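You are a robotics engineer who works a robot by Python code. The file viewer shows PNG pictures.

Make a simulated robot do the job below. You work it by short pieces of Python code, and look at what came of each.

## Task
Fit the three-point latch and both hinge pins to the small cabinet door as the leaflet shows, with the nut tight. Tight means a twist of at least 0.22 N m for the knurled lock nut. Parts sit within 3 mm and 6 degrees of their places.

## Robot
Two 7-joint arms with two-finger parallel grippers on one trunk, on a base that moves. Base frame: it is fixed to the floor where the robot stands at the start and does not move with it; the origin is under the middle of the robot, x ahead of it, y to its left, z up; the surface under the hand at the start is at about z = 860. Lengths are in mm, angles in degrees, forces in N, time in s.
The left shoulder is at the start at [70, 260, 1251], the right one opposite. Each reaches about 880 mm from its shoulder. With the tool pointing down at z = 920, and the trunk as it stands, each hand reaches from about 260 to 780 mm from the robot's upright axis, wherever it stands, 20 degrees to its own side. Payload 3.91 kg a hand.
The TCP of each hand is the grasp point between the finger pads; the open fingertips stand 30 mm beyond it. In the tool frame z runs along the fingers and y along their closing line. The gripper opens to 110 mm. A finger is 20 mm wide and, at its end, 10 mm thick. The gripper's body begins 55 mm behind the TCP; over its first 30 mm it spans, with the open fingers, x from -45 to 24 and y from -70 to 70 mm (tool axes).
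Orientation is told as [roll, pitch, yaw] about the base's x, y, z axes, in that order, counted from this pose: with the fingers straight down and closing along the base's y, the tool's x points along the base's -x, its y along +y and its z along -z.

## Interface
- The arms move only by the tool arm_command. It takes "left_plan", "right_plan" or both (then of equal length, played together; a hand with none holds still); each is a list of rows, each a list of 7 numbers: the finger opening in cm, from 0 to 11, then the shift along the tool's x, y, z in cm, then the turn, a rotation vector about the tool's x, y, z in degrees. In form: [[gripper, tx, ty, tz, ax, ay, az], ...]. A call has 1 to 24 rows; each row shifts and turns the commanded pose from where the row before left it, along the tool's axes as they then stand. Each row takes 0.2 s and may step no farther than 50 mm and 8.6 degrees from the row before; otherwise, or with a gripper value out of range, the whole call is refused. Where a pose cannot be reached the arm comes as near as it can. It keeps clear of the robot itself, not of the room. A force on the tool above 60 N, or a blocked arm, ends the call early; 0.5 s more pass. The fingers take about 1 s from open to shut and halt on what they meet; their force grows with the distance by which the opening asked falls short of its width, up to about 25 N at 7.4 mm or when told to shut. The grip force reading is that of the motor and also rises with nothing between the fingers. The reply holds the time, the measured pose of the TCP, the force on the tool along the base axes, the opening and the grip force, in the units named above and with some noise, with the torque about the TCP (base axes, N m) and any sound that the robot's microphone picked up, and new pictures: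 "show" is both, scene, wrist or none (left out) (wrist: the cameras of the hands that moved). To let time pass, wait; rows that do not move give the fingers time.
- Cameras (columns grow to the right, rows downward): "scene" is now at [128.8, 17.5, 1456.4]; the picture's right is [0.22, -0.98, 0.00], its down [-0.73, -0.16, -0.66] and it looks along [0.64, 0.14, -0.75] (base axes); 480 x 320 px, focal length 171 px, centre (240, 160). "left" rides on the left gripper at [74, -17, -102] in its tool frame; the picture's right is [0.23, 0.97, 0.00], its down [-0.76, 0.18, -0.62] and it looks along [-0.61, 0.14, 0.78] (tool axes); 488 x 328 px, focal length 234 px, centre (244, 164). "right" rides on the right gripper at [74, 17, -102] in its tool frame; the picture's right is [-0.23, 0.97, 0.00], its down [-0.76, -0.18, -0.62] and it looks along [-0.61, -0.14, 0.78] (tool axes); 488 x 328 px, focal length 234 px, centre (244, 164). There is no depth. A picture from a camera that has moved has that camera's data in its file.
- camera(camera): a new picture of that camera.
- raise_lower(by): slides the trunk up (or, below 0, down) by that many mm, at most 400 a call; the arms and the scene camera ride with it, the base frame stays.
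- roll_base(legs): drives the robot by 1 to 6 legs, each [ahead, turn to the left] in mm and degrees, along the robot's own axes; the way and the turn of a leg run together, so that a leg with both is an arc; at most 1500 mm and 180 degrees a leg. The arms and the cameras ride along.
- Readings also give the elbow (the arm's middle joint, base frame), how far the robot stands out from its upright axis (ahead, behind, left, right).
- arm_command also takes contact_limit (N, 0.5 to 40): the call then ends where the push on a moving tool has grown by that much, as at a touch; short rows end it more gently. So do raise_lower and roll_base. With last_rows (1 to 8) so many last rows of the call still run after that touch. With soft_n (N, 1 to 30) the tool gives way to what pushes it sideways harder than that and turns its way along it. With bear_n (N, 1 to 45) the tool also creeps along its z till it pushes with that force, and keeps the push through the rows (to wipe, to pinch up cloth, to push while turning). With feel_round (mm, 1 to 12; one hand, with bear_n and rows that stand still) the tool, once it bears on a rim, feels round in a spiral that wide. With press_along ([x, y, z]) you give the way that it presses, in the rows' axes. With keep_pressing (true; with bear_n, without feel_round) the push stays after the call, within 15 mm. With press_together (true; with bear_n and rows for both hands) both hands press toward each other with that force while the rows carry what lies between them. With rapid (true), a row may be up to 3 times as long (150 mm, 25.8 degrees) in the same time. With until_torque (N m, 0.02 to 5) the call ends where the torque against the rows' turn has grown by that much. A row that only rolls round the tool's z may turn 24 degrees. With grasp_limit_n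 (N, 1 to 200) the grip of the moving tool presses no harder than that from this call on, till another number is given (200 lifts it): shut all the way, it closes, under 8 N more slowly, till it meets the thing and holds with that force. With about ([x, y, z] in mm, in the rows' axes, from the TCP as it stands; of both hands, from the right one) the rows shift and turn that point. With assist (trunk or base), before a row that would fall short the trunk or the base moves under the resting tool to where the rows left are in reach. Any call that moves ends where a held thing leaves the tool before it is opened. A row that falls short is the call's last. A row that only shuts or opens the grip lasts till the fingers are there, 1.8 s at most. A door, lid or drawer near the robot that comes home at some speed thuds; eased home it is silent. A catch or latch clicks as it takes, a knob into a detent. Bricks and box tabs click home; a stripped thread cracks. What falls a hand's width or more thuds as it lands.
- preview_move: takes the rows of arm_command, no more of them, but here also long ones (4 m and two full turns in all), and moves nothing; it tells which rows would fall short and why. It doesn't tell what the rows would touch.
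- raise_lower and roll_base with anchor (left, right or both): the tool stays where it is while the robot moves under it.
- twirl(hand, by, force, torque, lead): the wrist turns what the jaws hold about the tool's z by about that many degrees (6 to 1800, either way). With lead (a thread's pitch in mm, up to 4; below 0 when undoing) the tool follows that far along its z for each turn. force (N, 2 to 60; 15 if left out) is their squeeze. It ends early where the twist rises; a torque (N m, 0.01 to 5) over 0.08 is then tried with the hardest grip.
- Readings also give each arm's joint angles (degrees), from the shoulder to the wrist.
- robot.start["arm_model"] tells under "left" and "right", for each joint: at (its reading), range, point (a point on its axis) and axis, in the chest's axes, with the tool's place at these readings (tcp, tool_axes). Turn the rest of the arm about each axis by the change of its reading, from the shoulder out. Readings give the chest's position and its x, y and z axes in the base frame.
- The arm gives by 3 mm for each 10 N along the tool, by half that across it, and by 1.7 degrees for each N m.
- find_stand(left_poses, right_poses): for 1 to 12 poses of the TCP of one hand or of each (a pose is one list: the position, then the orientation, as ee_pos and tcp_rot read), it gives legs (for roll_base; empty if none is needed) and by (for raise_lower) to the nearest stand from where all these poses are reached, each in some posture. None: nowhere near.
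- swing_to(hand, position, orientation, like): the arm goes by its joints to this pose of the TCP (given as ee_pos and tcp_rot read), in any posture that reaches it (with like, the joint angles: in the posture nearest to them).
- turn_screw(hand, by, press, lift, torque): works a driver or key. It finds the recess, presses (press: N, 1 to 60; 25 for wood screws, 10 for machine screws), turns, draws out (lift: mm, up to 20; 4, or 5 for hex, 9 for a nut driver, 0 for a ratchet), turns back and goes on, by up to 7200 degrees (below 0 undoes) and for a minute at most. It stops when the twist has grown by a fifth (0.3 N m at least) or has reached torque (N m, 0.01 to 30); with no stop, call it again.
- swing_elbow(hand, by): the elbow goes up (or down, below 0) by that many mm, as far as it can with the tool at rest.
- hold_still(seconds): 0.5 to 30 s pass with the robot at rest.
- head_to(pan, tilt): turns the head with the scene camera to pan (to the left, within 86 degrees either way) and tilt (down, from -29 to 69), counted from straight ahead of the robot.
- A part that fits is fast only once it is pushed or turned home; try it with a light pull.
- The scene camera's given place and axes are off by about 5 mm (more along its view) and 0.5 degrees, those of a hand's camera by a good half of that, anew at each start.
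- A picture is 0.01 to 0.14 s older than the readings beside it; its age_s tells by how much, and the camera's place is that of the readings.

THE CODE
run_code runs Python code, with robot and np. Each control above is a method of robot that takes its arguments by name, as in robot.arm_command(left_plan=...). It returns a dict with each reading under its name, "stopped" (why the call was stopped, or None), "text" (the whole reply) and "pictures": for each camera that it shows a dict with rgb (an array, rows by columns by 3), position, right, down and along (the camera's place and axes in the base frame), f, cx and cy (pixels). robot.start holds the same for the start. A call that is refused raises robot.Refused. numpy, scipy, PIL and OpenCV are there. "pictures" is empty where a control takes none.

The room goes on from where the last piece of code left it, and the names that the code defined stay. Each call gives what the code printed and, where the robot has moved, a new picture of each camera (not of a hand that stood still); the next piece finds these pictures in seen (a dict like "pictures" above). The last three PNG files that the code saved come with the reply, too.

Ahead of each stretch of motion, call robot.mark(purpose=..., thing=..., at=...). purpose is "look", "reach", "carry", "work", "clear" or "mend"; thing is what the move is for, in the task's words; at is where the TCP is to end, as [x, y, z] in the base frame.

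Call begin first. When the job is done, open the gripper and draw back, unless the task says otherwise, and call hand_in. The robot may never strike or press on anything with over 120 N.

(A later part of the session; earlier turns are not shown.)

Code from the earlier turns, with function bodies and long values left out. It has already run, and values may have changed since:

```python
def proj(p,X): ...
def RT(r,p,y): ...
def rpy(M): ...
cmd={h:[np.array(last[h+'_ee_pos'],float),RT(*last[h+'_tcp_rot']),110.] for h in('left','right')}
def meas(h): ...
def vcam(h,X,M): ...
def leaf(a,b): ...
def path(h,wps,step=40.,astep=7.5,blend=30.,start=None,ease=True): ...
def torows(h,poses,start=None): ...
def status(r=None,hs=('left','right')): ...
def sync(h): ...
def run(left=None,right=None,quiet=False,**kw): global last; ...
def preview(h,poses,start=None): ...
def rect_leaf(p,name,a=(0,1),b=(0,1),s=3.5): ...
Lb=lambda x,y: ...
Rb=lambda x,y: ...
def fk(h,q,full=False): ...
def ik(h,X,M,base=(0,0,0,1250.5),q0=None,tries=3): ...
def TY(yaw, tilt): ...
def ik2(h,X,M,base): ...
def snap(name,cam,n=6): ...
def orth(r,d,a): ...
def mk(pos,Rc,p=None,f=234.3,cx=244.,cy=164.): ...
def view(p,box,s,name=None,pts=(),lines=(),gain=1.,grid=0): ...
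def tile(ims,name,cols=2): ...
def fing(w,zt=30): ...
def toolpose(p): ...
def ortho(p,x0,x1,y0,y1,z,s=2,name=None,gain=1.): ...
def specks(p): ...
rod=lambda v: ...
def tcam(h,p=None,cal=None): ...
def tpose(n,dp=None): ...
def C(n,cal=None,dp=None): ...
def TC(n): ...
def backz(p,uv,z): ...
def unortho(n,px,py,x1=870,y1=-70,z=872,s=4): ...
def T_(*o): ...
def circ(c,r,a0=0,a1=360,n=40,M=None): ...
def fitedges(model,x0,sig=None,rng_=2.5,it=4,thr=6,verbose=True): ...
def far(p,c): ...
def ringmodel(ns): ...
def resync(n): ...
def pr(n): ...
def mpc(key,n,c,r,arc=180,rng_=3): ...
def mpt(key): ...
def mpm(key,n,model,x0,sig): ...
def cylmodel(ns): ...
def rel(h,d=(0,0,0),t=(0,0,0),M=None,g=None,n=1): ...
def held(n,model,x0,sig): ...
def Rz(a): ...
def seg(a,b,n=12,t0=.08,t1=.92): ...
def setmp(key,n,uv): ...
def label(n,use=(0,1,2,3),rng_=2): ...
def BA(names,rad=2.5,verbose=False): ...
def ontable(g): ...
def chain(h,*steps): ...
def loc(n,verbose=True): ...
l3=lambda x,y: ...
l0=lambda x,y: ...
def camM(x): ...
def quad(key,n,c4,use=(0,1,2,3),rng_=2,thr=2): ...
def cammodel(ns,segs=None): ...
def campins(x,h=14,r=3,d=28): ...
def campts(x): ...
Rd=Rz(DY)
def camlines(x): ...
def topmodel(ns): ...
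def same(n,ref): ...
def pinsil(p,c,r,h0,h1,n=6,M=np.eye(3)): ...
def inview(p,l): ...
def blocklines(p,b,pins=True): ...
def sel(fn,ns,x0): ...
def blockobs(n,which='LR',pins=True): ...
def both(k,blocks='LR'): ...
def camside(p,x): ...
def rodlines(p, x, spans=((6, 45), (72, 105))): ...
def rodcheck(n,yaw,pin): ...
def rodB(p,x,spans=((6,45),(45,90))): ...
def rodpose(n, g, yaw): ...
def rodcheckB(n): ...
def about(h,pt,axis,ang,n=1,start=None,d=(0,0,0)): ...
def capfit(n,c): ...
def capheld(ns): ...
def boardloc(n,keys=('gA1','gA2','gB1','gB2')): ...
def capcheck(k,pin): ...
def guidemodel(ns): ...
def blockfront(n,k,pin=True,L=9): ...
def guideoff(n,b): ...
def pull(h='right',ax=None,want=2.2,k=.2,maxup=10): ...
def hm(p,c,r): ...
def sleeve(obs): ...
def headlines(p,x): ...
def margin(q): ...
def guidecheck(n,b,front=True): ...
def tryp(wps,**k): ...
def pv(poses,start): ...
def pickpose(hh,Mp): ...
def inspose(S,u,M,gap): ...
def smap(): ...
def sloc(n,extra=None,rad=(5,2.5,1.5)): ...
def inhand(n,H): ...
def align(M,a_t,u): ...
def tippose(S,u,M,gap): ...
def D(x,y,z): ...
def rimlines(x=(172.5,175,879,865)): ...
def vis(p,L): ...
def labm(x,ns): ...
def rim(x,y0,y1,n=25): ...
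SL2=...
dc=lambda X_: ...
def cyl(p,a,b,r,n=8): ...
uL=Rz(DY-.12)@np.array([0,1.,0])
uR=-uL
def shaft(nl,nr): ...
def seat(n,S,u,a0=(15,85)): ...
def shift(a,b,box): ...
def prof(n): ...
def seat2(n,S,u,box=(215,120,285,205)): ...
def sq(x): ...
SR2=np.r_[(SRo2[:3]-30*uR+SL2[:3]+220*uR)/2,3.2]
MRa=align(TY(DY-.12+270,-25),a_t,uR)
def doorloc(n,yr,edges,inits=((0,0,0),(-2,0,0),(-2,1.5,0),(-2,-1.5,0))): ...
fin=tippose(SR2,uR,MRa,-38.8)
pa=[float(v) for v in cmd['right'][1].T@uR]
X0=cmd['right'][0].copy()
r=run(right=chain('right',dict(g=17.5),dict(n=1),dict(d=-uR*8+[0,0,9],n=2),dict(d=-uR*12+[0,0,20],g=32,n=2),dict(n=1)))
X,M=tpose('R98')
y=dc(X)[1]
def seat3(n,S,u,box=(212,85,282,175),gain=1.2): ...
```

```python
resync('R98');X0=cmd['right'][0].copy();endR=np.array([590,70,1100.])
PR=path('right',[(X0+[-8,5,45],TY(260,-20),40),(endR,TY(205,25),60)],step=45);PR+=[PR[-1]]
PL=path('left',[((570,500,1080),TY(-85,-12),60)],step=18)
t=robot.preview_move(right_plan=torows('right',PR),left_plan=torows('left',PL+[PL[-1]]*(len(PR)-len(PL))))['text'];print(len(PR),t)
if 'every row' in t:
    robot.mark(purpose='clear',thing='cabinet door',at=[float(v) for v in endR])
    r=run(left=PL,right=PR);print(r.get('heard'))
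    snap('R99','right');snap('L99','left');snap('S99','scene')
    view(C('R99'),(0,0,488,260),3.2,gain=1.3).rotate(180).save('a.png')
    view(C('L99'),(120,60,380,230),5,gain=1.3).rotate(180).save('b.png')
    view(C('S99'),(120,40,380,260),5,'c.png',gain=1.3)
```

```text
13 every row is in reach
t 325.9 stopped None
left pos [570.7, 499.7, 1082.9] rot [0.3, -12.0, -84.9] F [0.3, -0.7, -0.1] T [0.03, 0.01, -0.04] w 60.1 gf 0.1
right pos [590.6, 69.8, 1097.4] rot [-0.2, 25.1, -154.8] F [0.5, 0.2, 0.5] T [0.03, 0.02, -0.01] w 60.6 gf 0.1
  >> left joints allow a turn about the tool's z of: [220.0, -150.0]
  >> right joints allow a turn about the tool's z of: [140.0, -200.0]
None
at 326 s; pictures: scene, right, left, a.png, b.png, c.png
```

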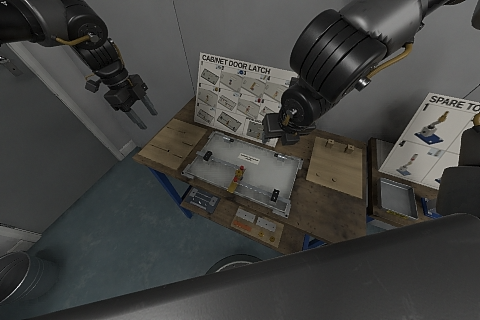

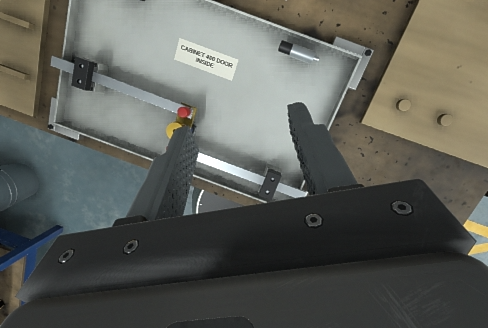

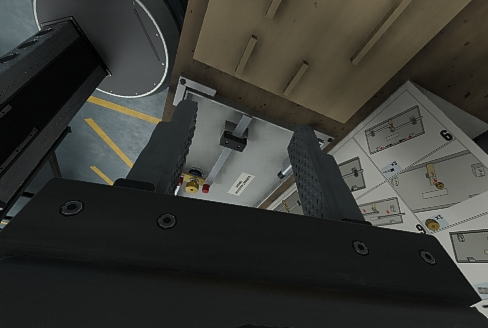

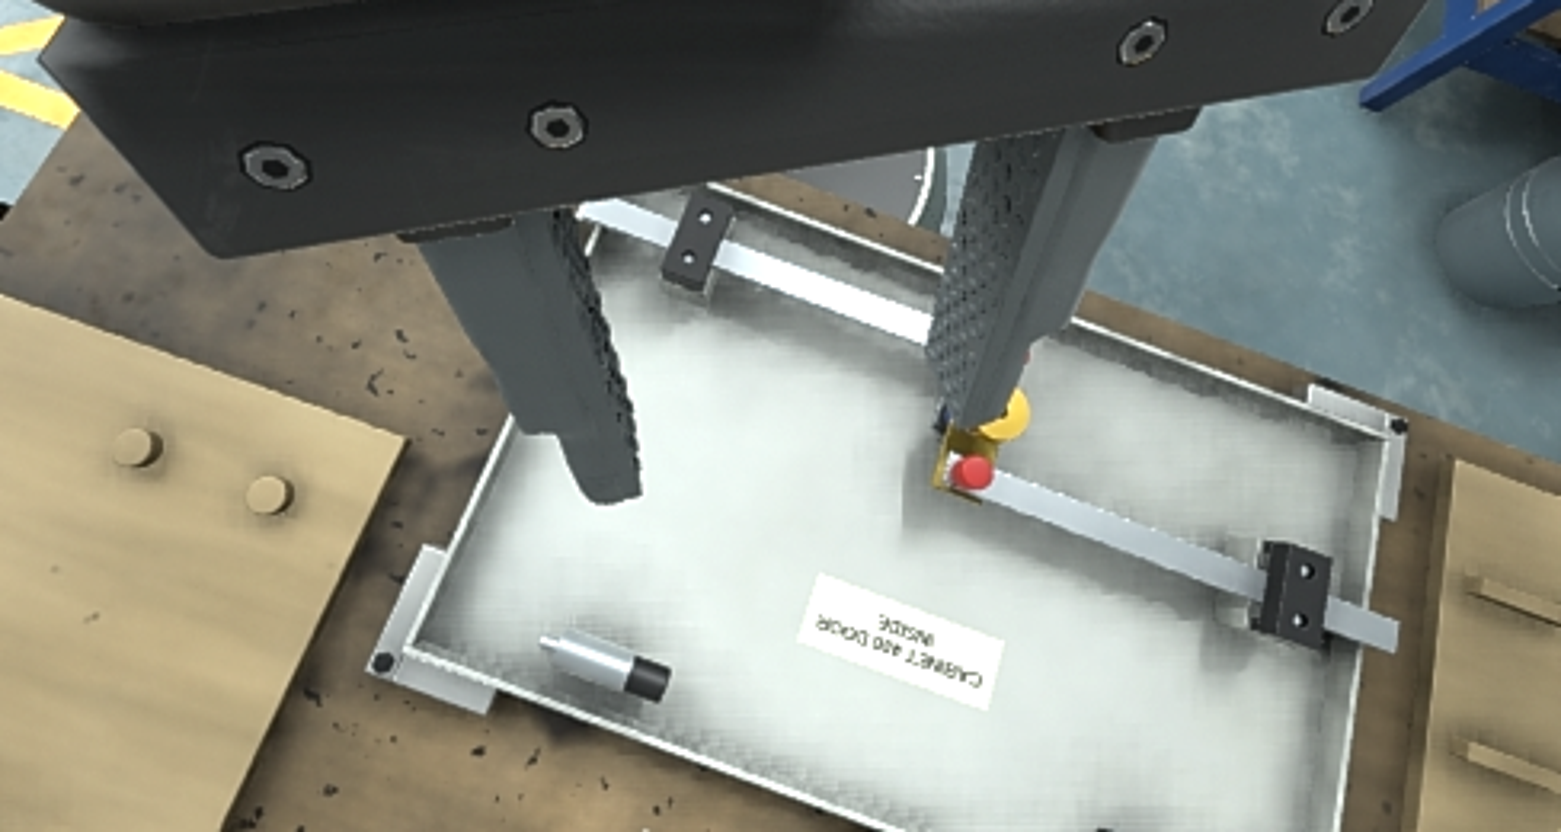

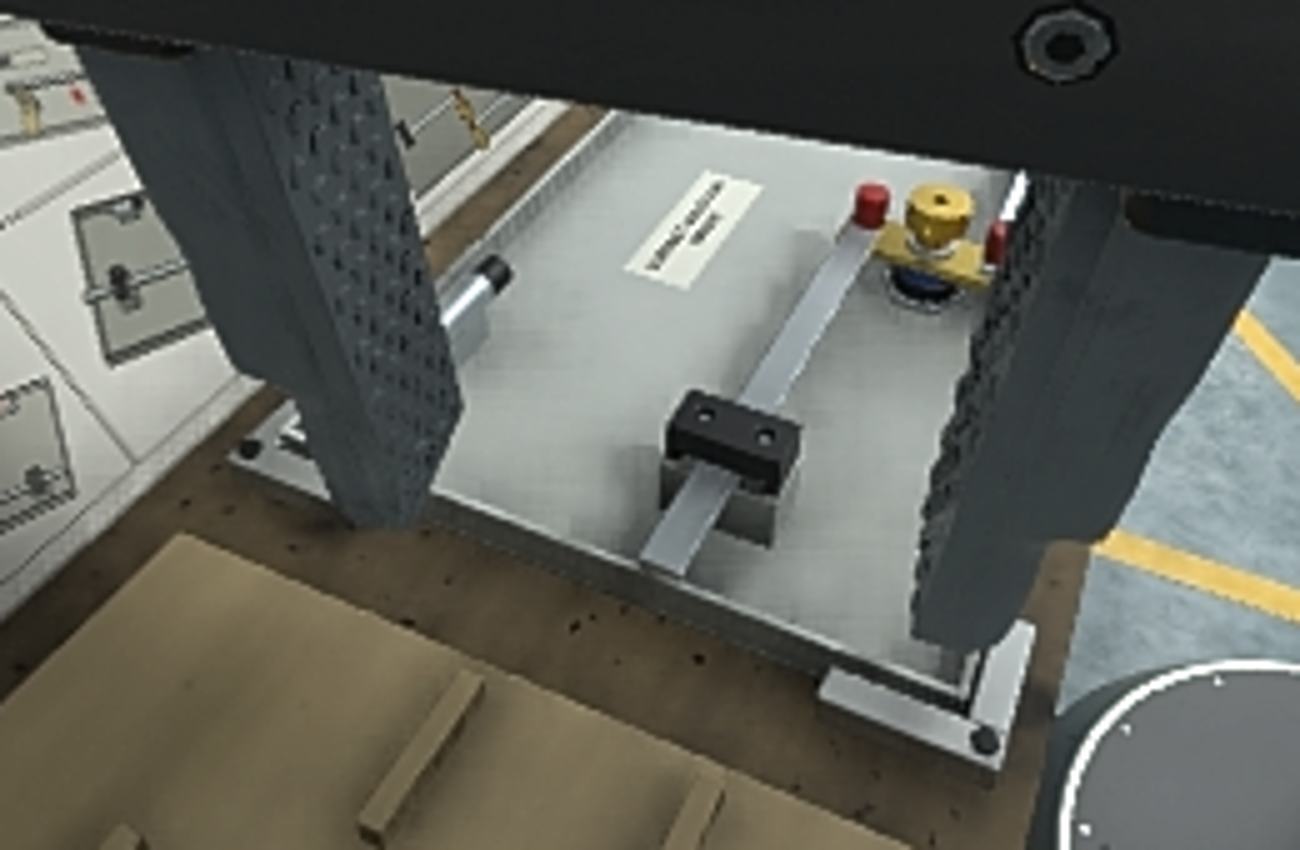

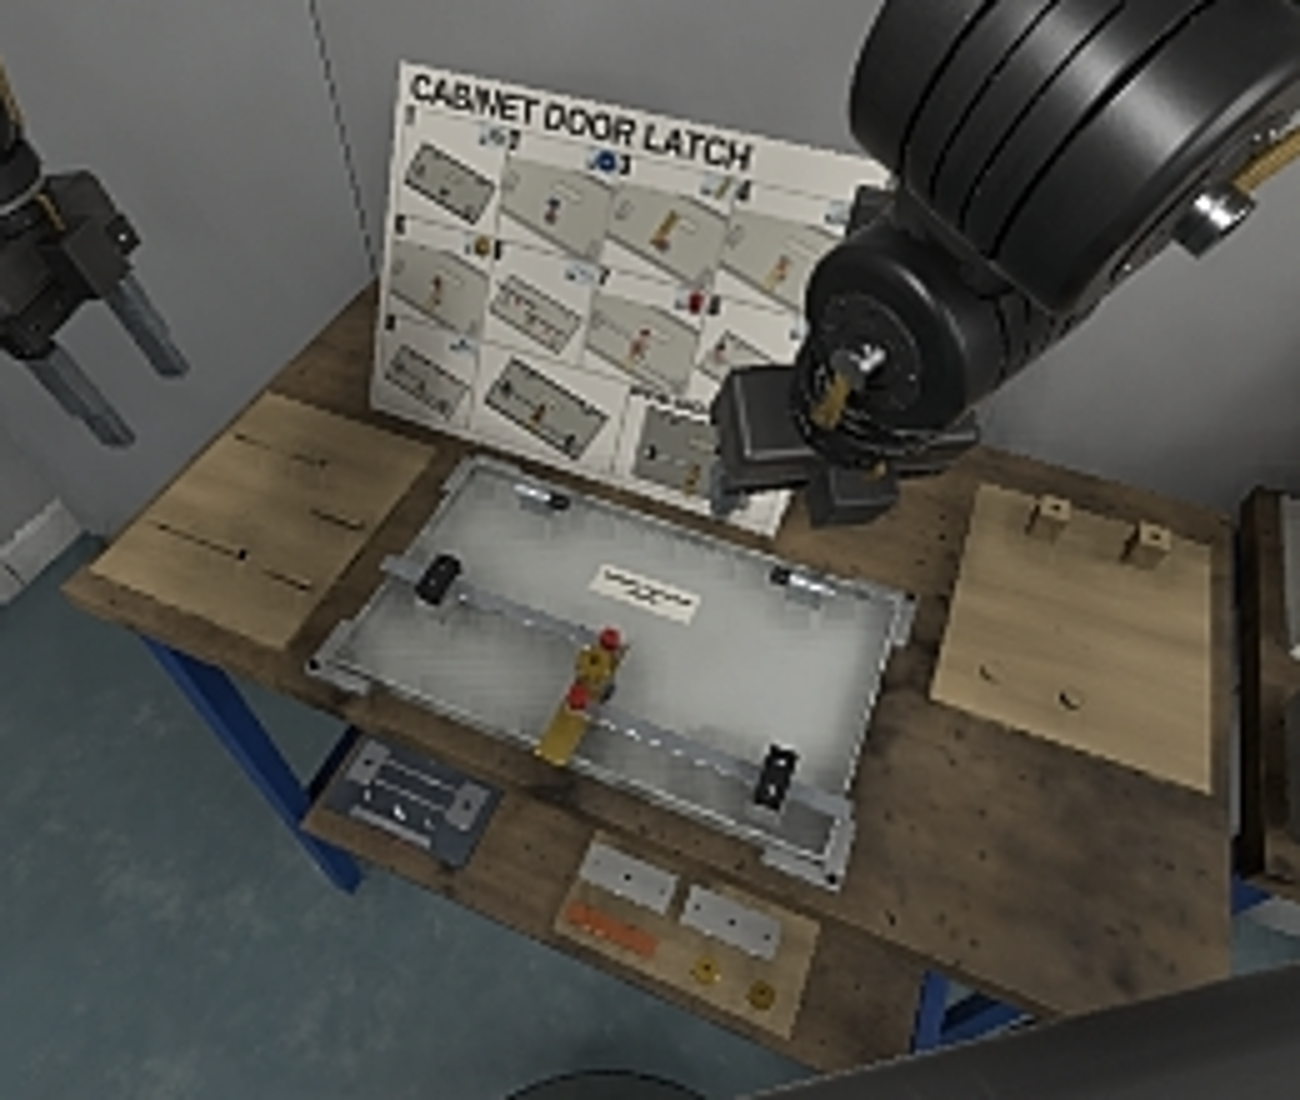

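```python
ims=[]
for n,S,u,yr in(('L99',SL2,uL,[(-60,60)]),('R99',SR2,uR,[(-140,20)])):
    Ls=doorloc(n,yr,(0,1,2,3),inits=((0,0,0),(-2,0,0),(2,0,0)))
    p=C(n);Mx=np.c_[np.cross(u,[0,0,1.]),[0,0,1.],-u];c=S[:3];uv=proj(p,c)
    ims.append(view(p,(uv[0]-30,uv[1]-25,uv[0]+35,uv[1]+25),12,gain=1.4,lines=[circ(c-u*15.7,7,0,360,24,M=Mx),circ(c,7.4,0,180,12,M=Mx),circ(c+u*38.5,2.5,0,360,12,M=Mx)]))
tile(ims,'a.png')
```

```text
fit [0.35, -0.7, -1.46, -0.0, 0.0, 0.08] n 141 / 143 med px 0.09
L99 tool [570.12, 497.27, 1081.83] [0.35, -11.94, -84.96]
tool door [-20.17, 322.1, 1081.83] top [-19.51, 319.52, 1058.75] tip [-9.08, 267.48, 1046.15]
fit [-0.66, 1.39, 0.83, -0.0, 0.0, 0.21] n 143 / 143 med px 0.1
R99 tool [589.44, 69.39, 1100.25] [-0.18, 25.02, -154.62]
tool door [44.5, -101.31, 1100.25] top [54.49, -95.11, 1080.22] tip [24.77, -113.28, 1038.24]
at 326 s; pictures: a.png
```

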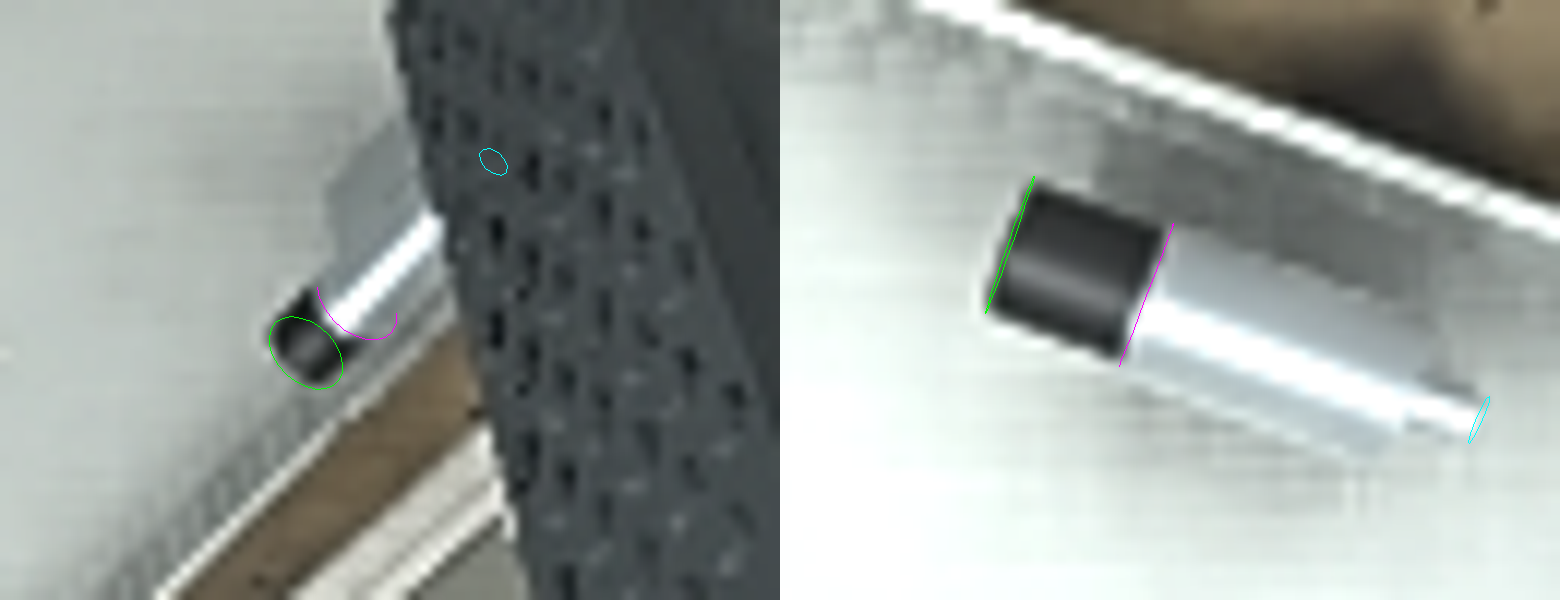

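Request:
hand_in()

```text
Handed in.
```

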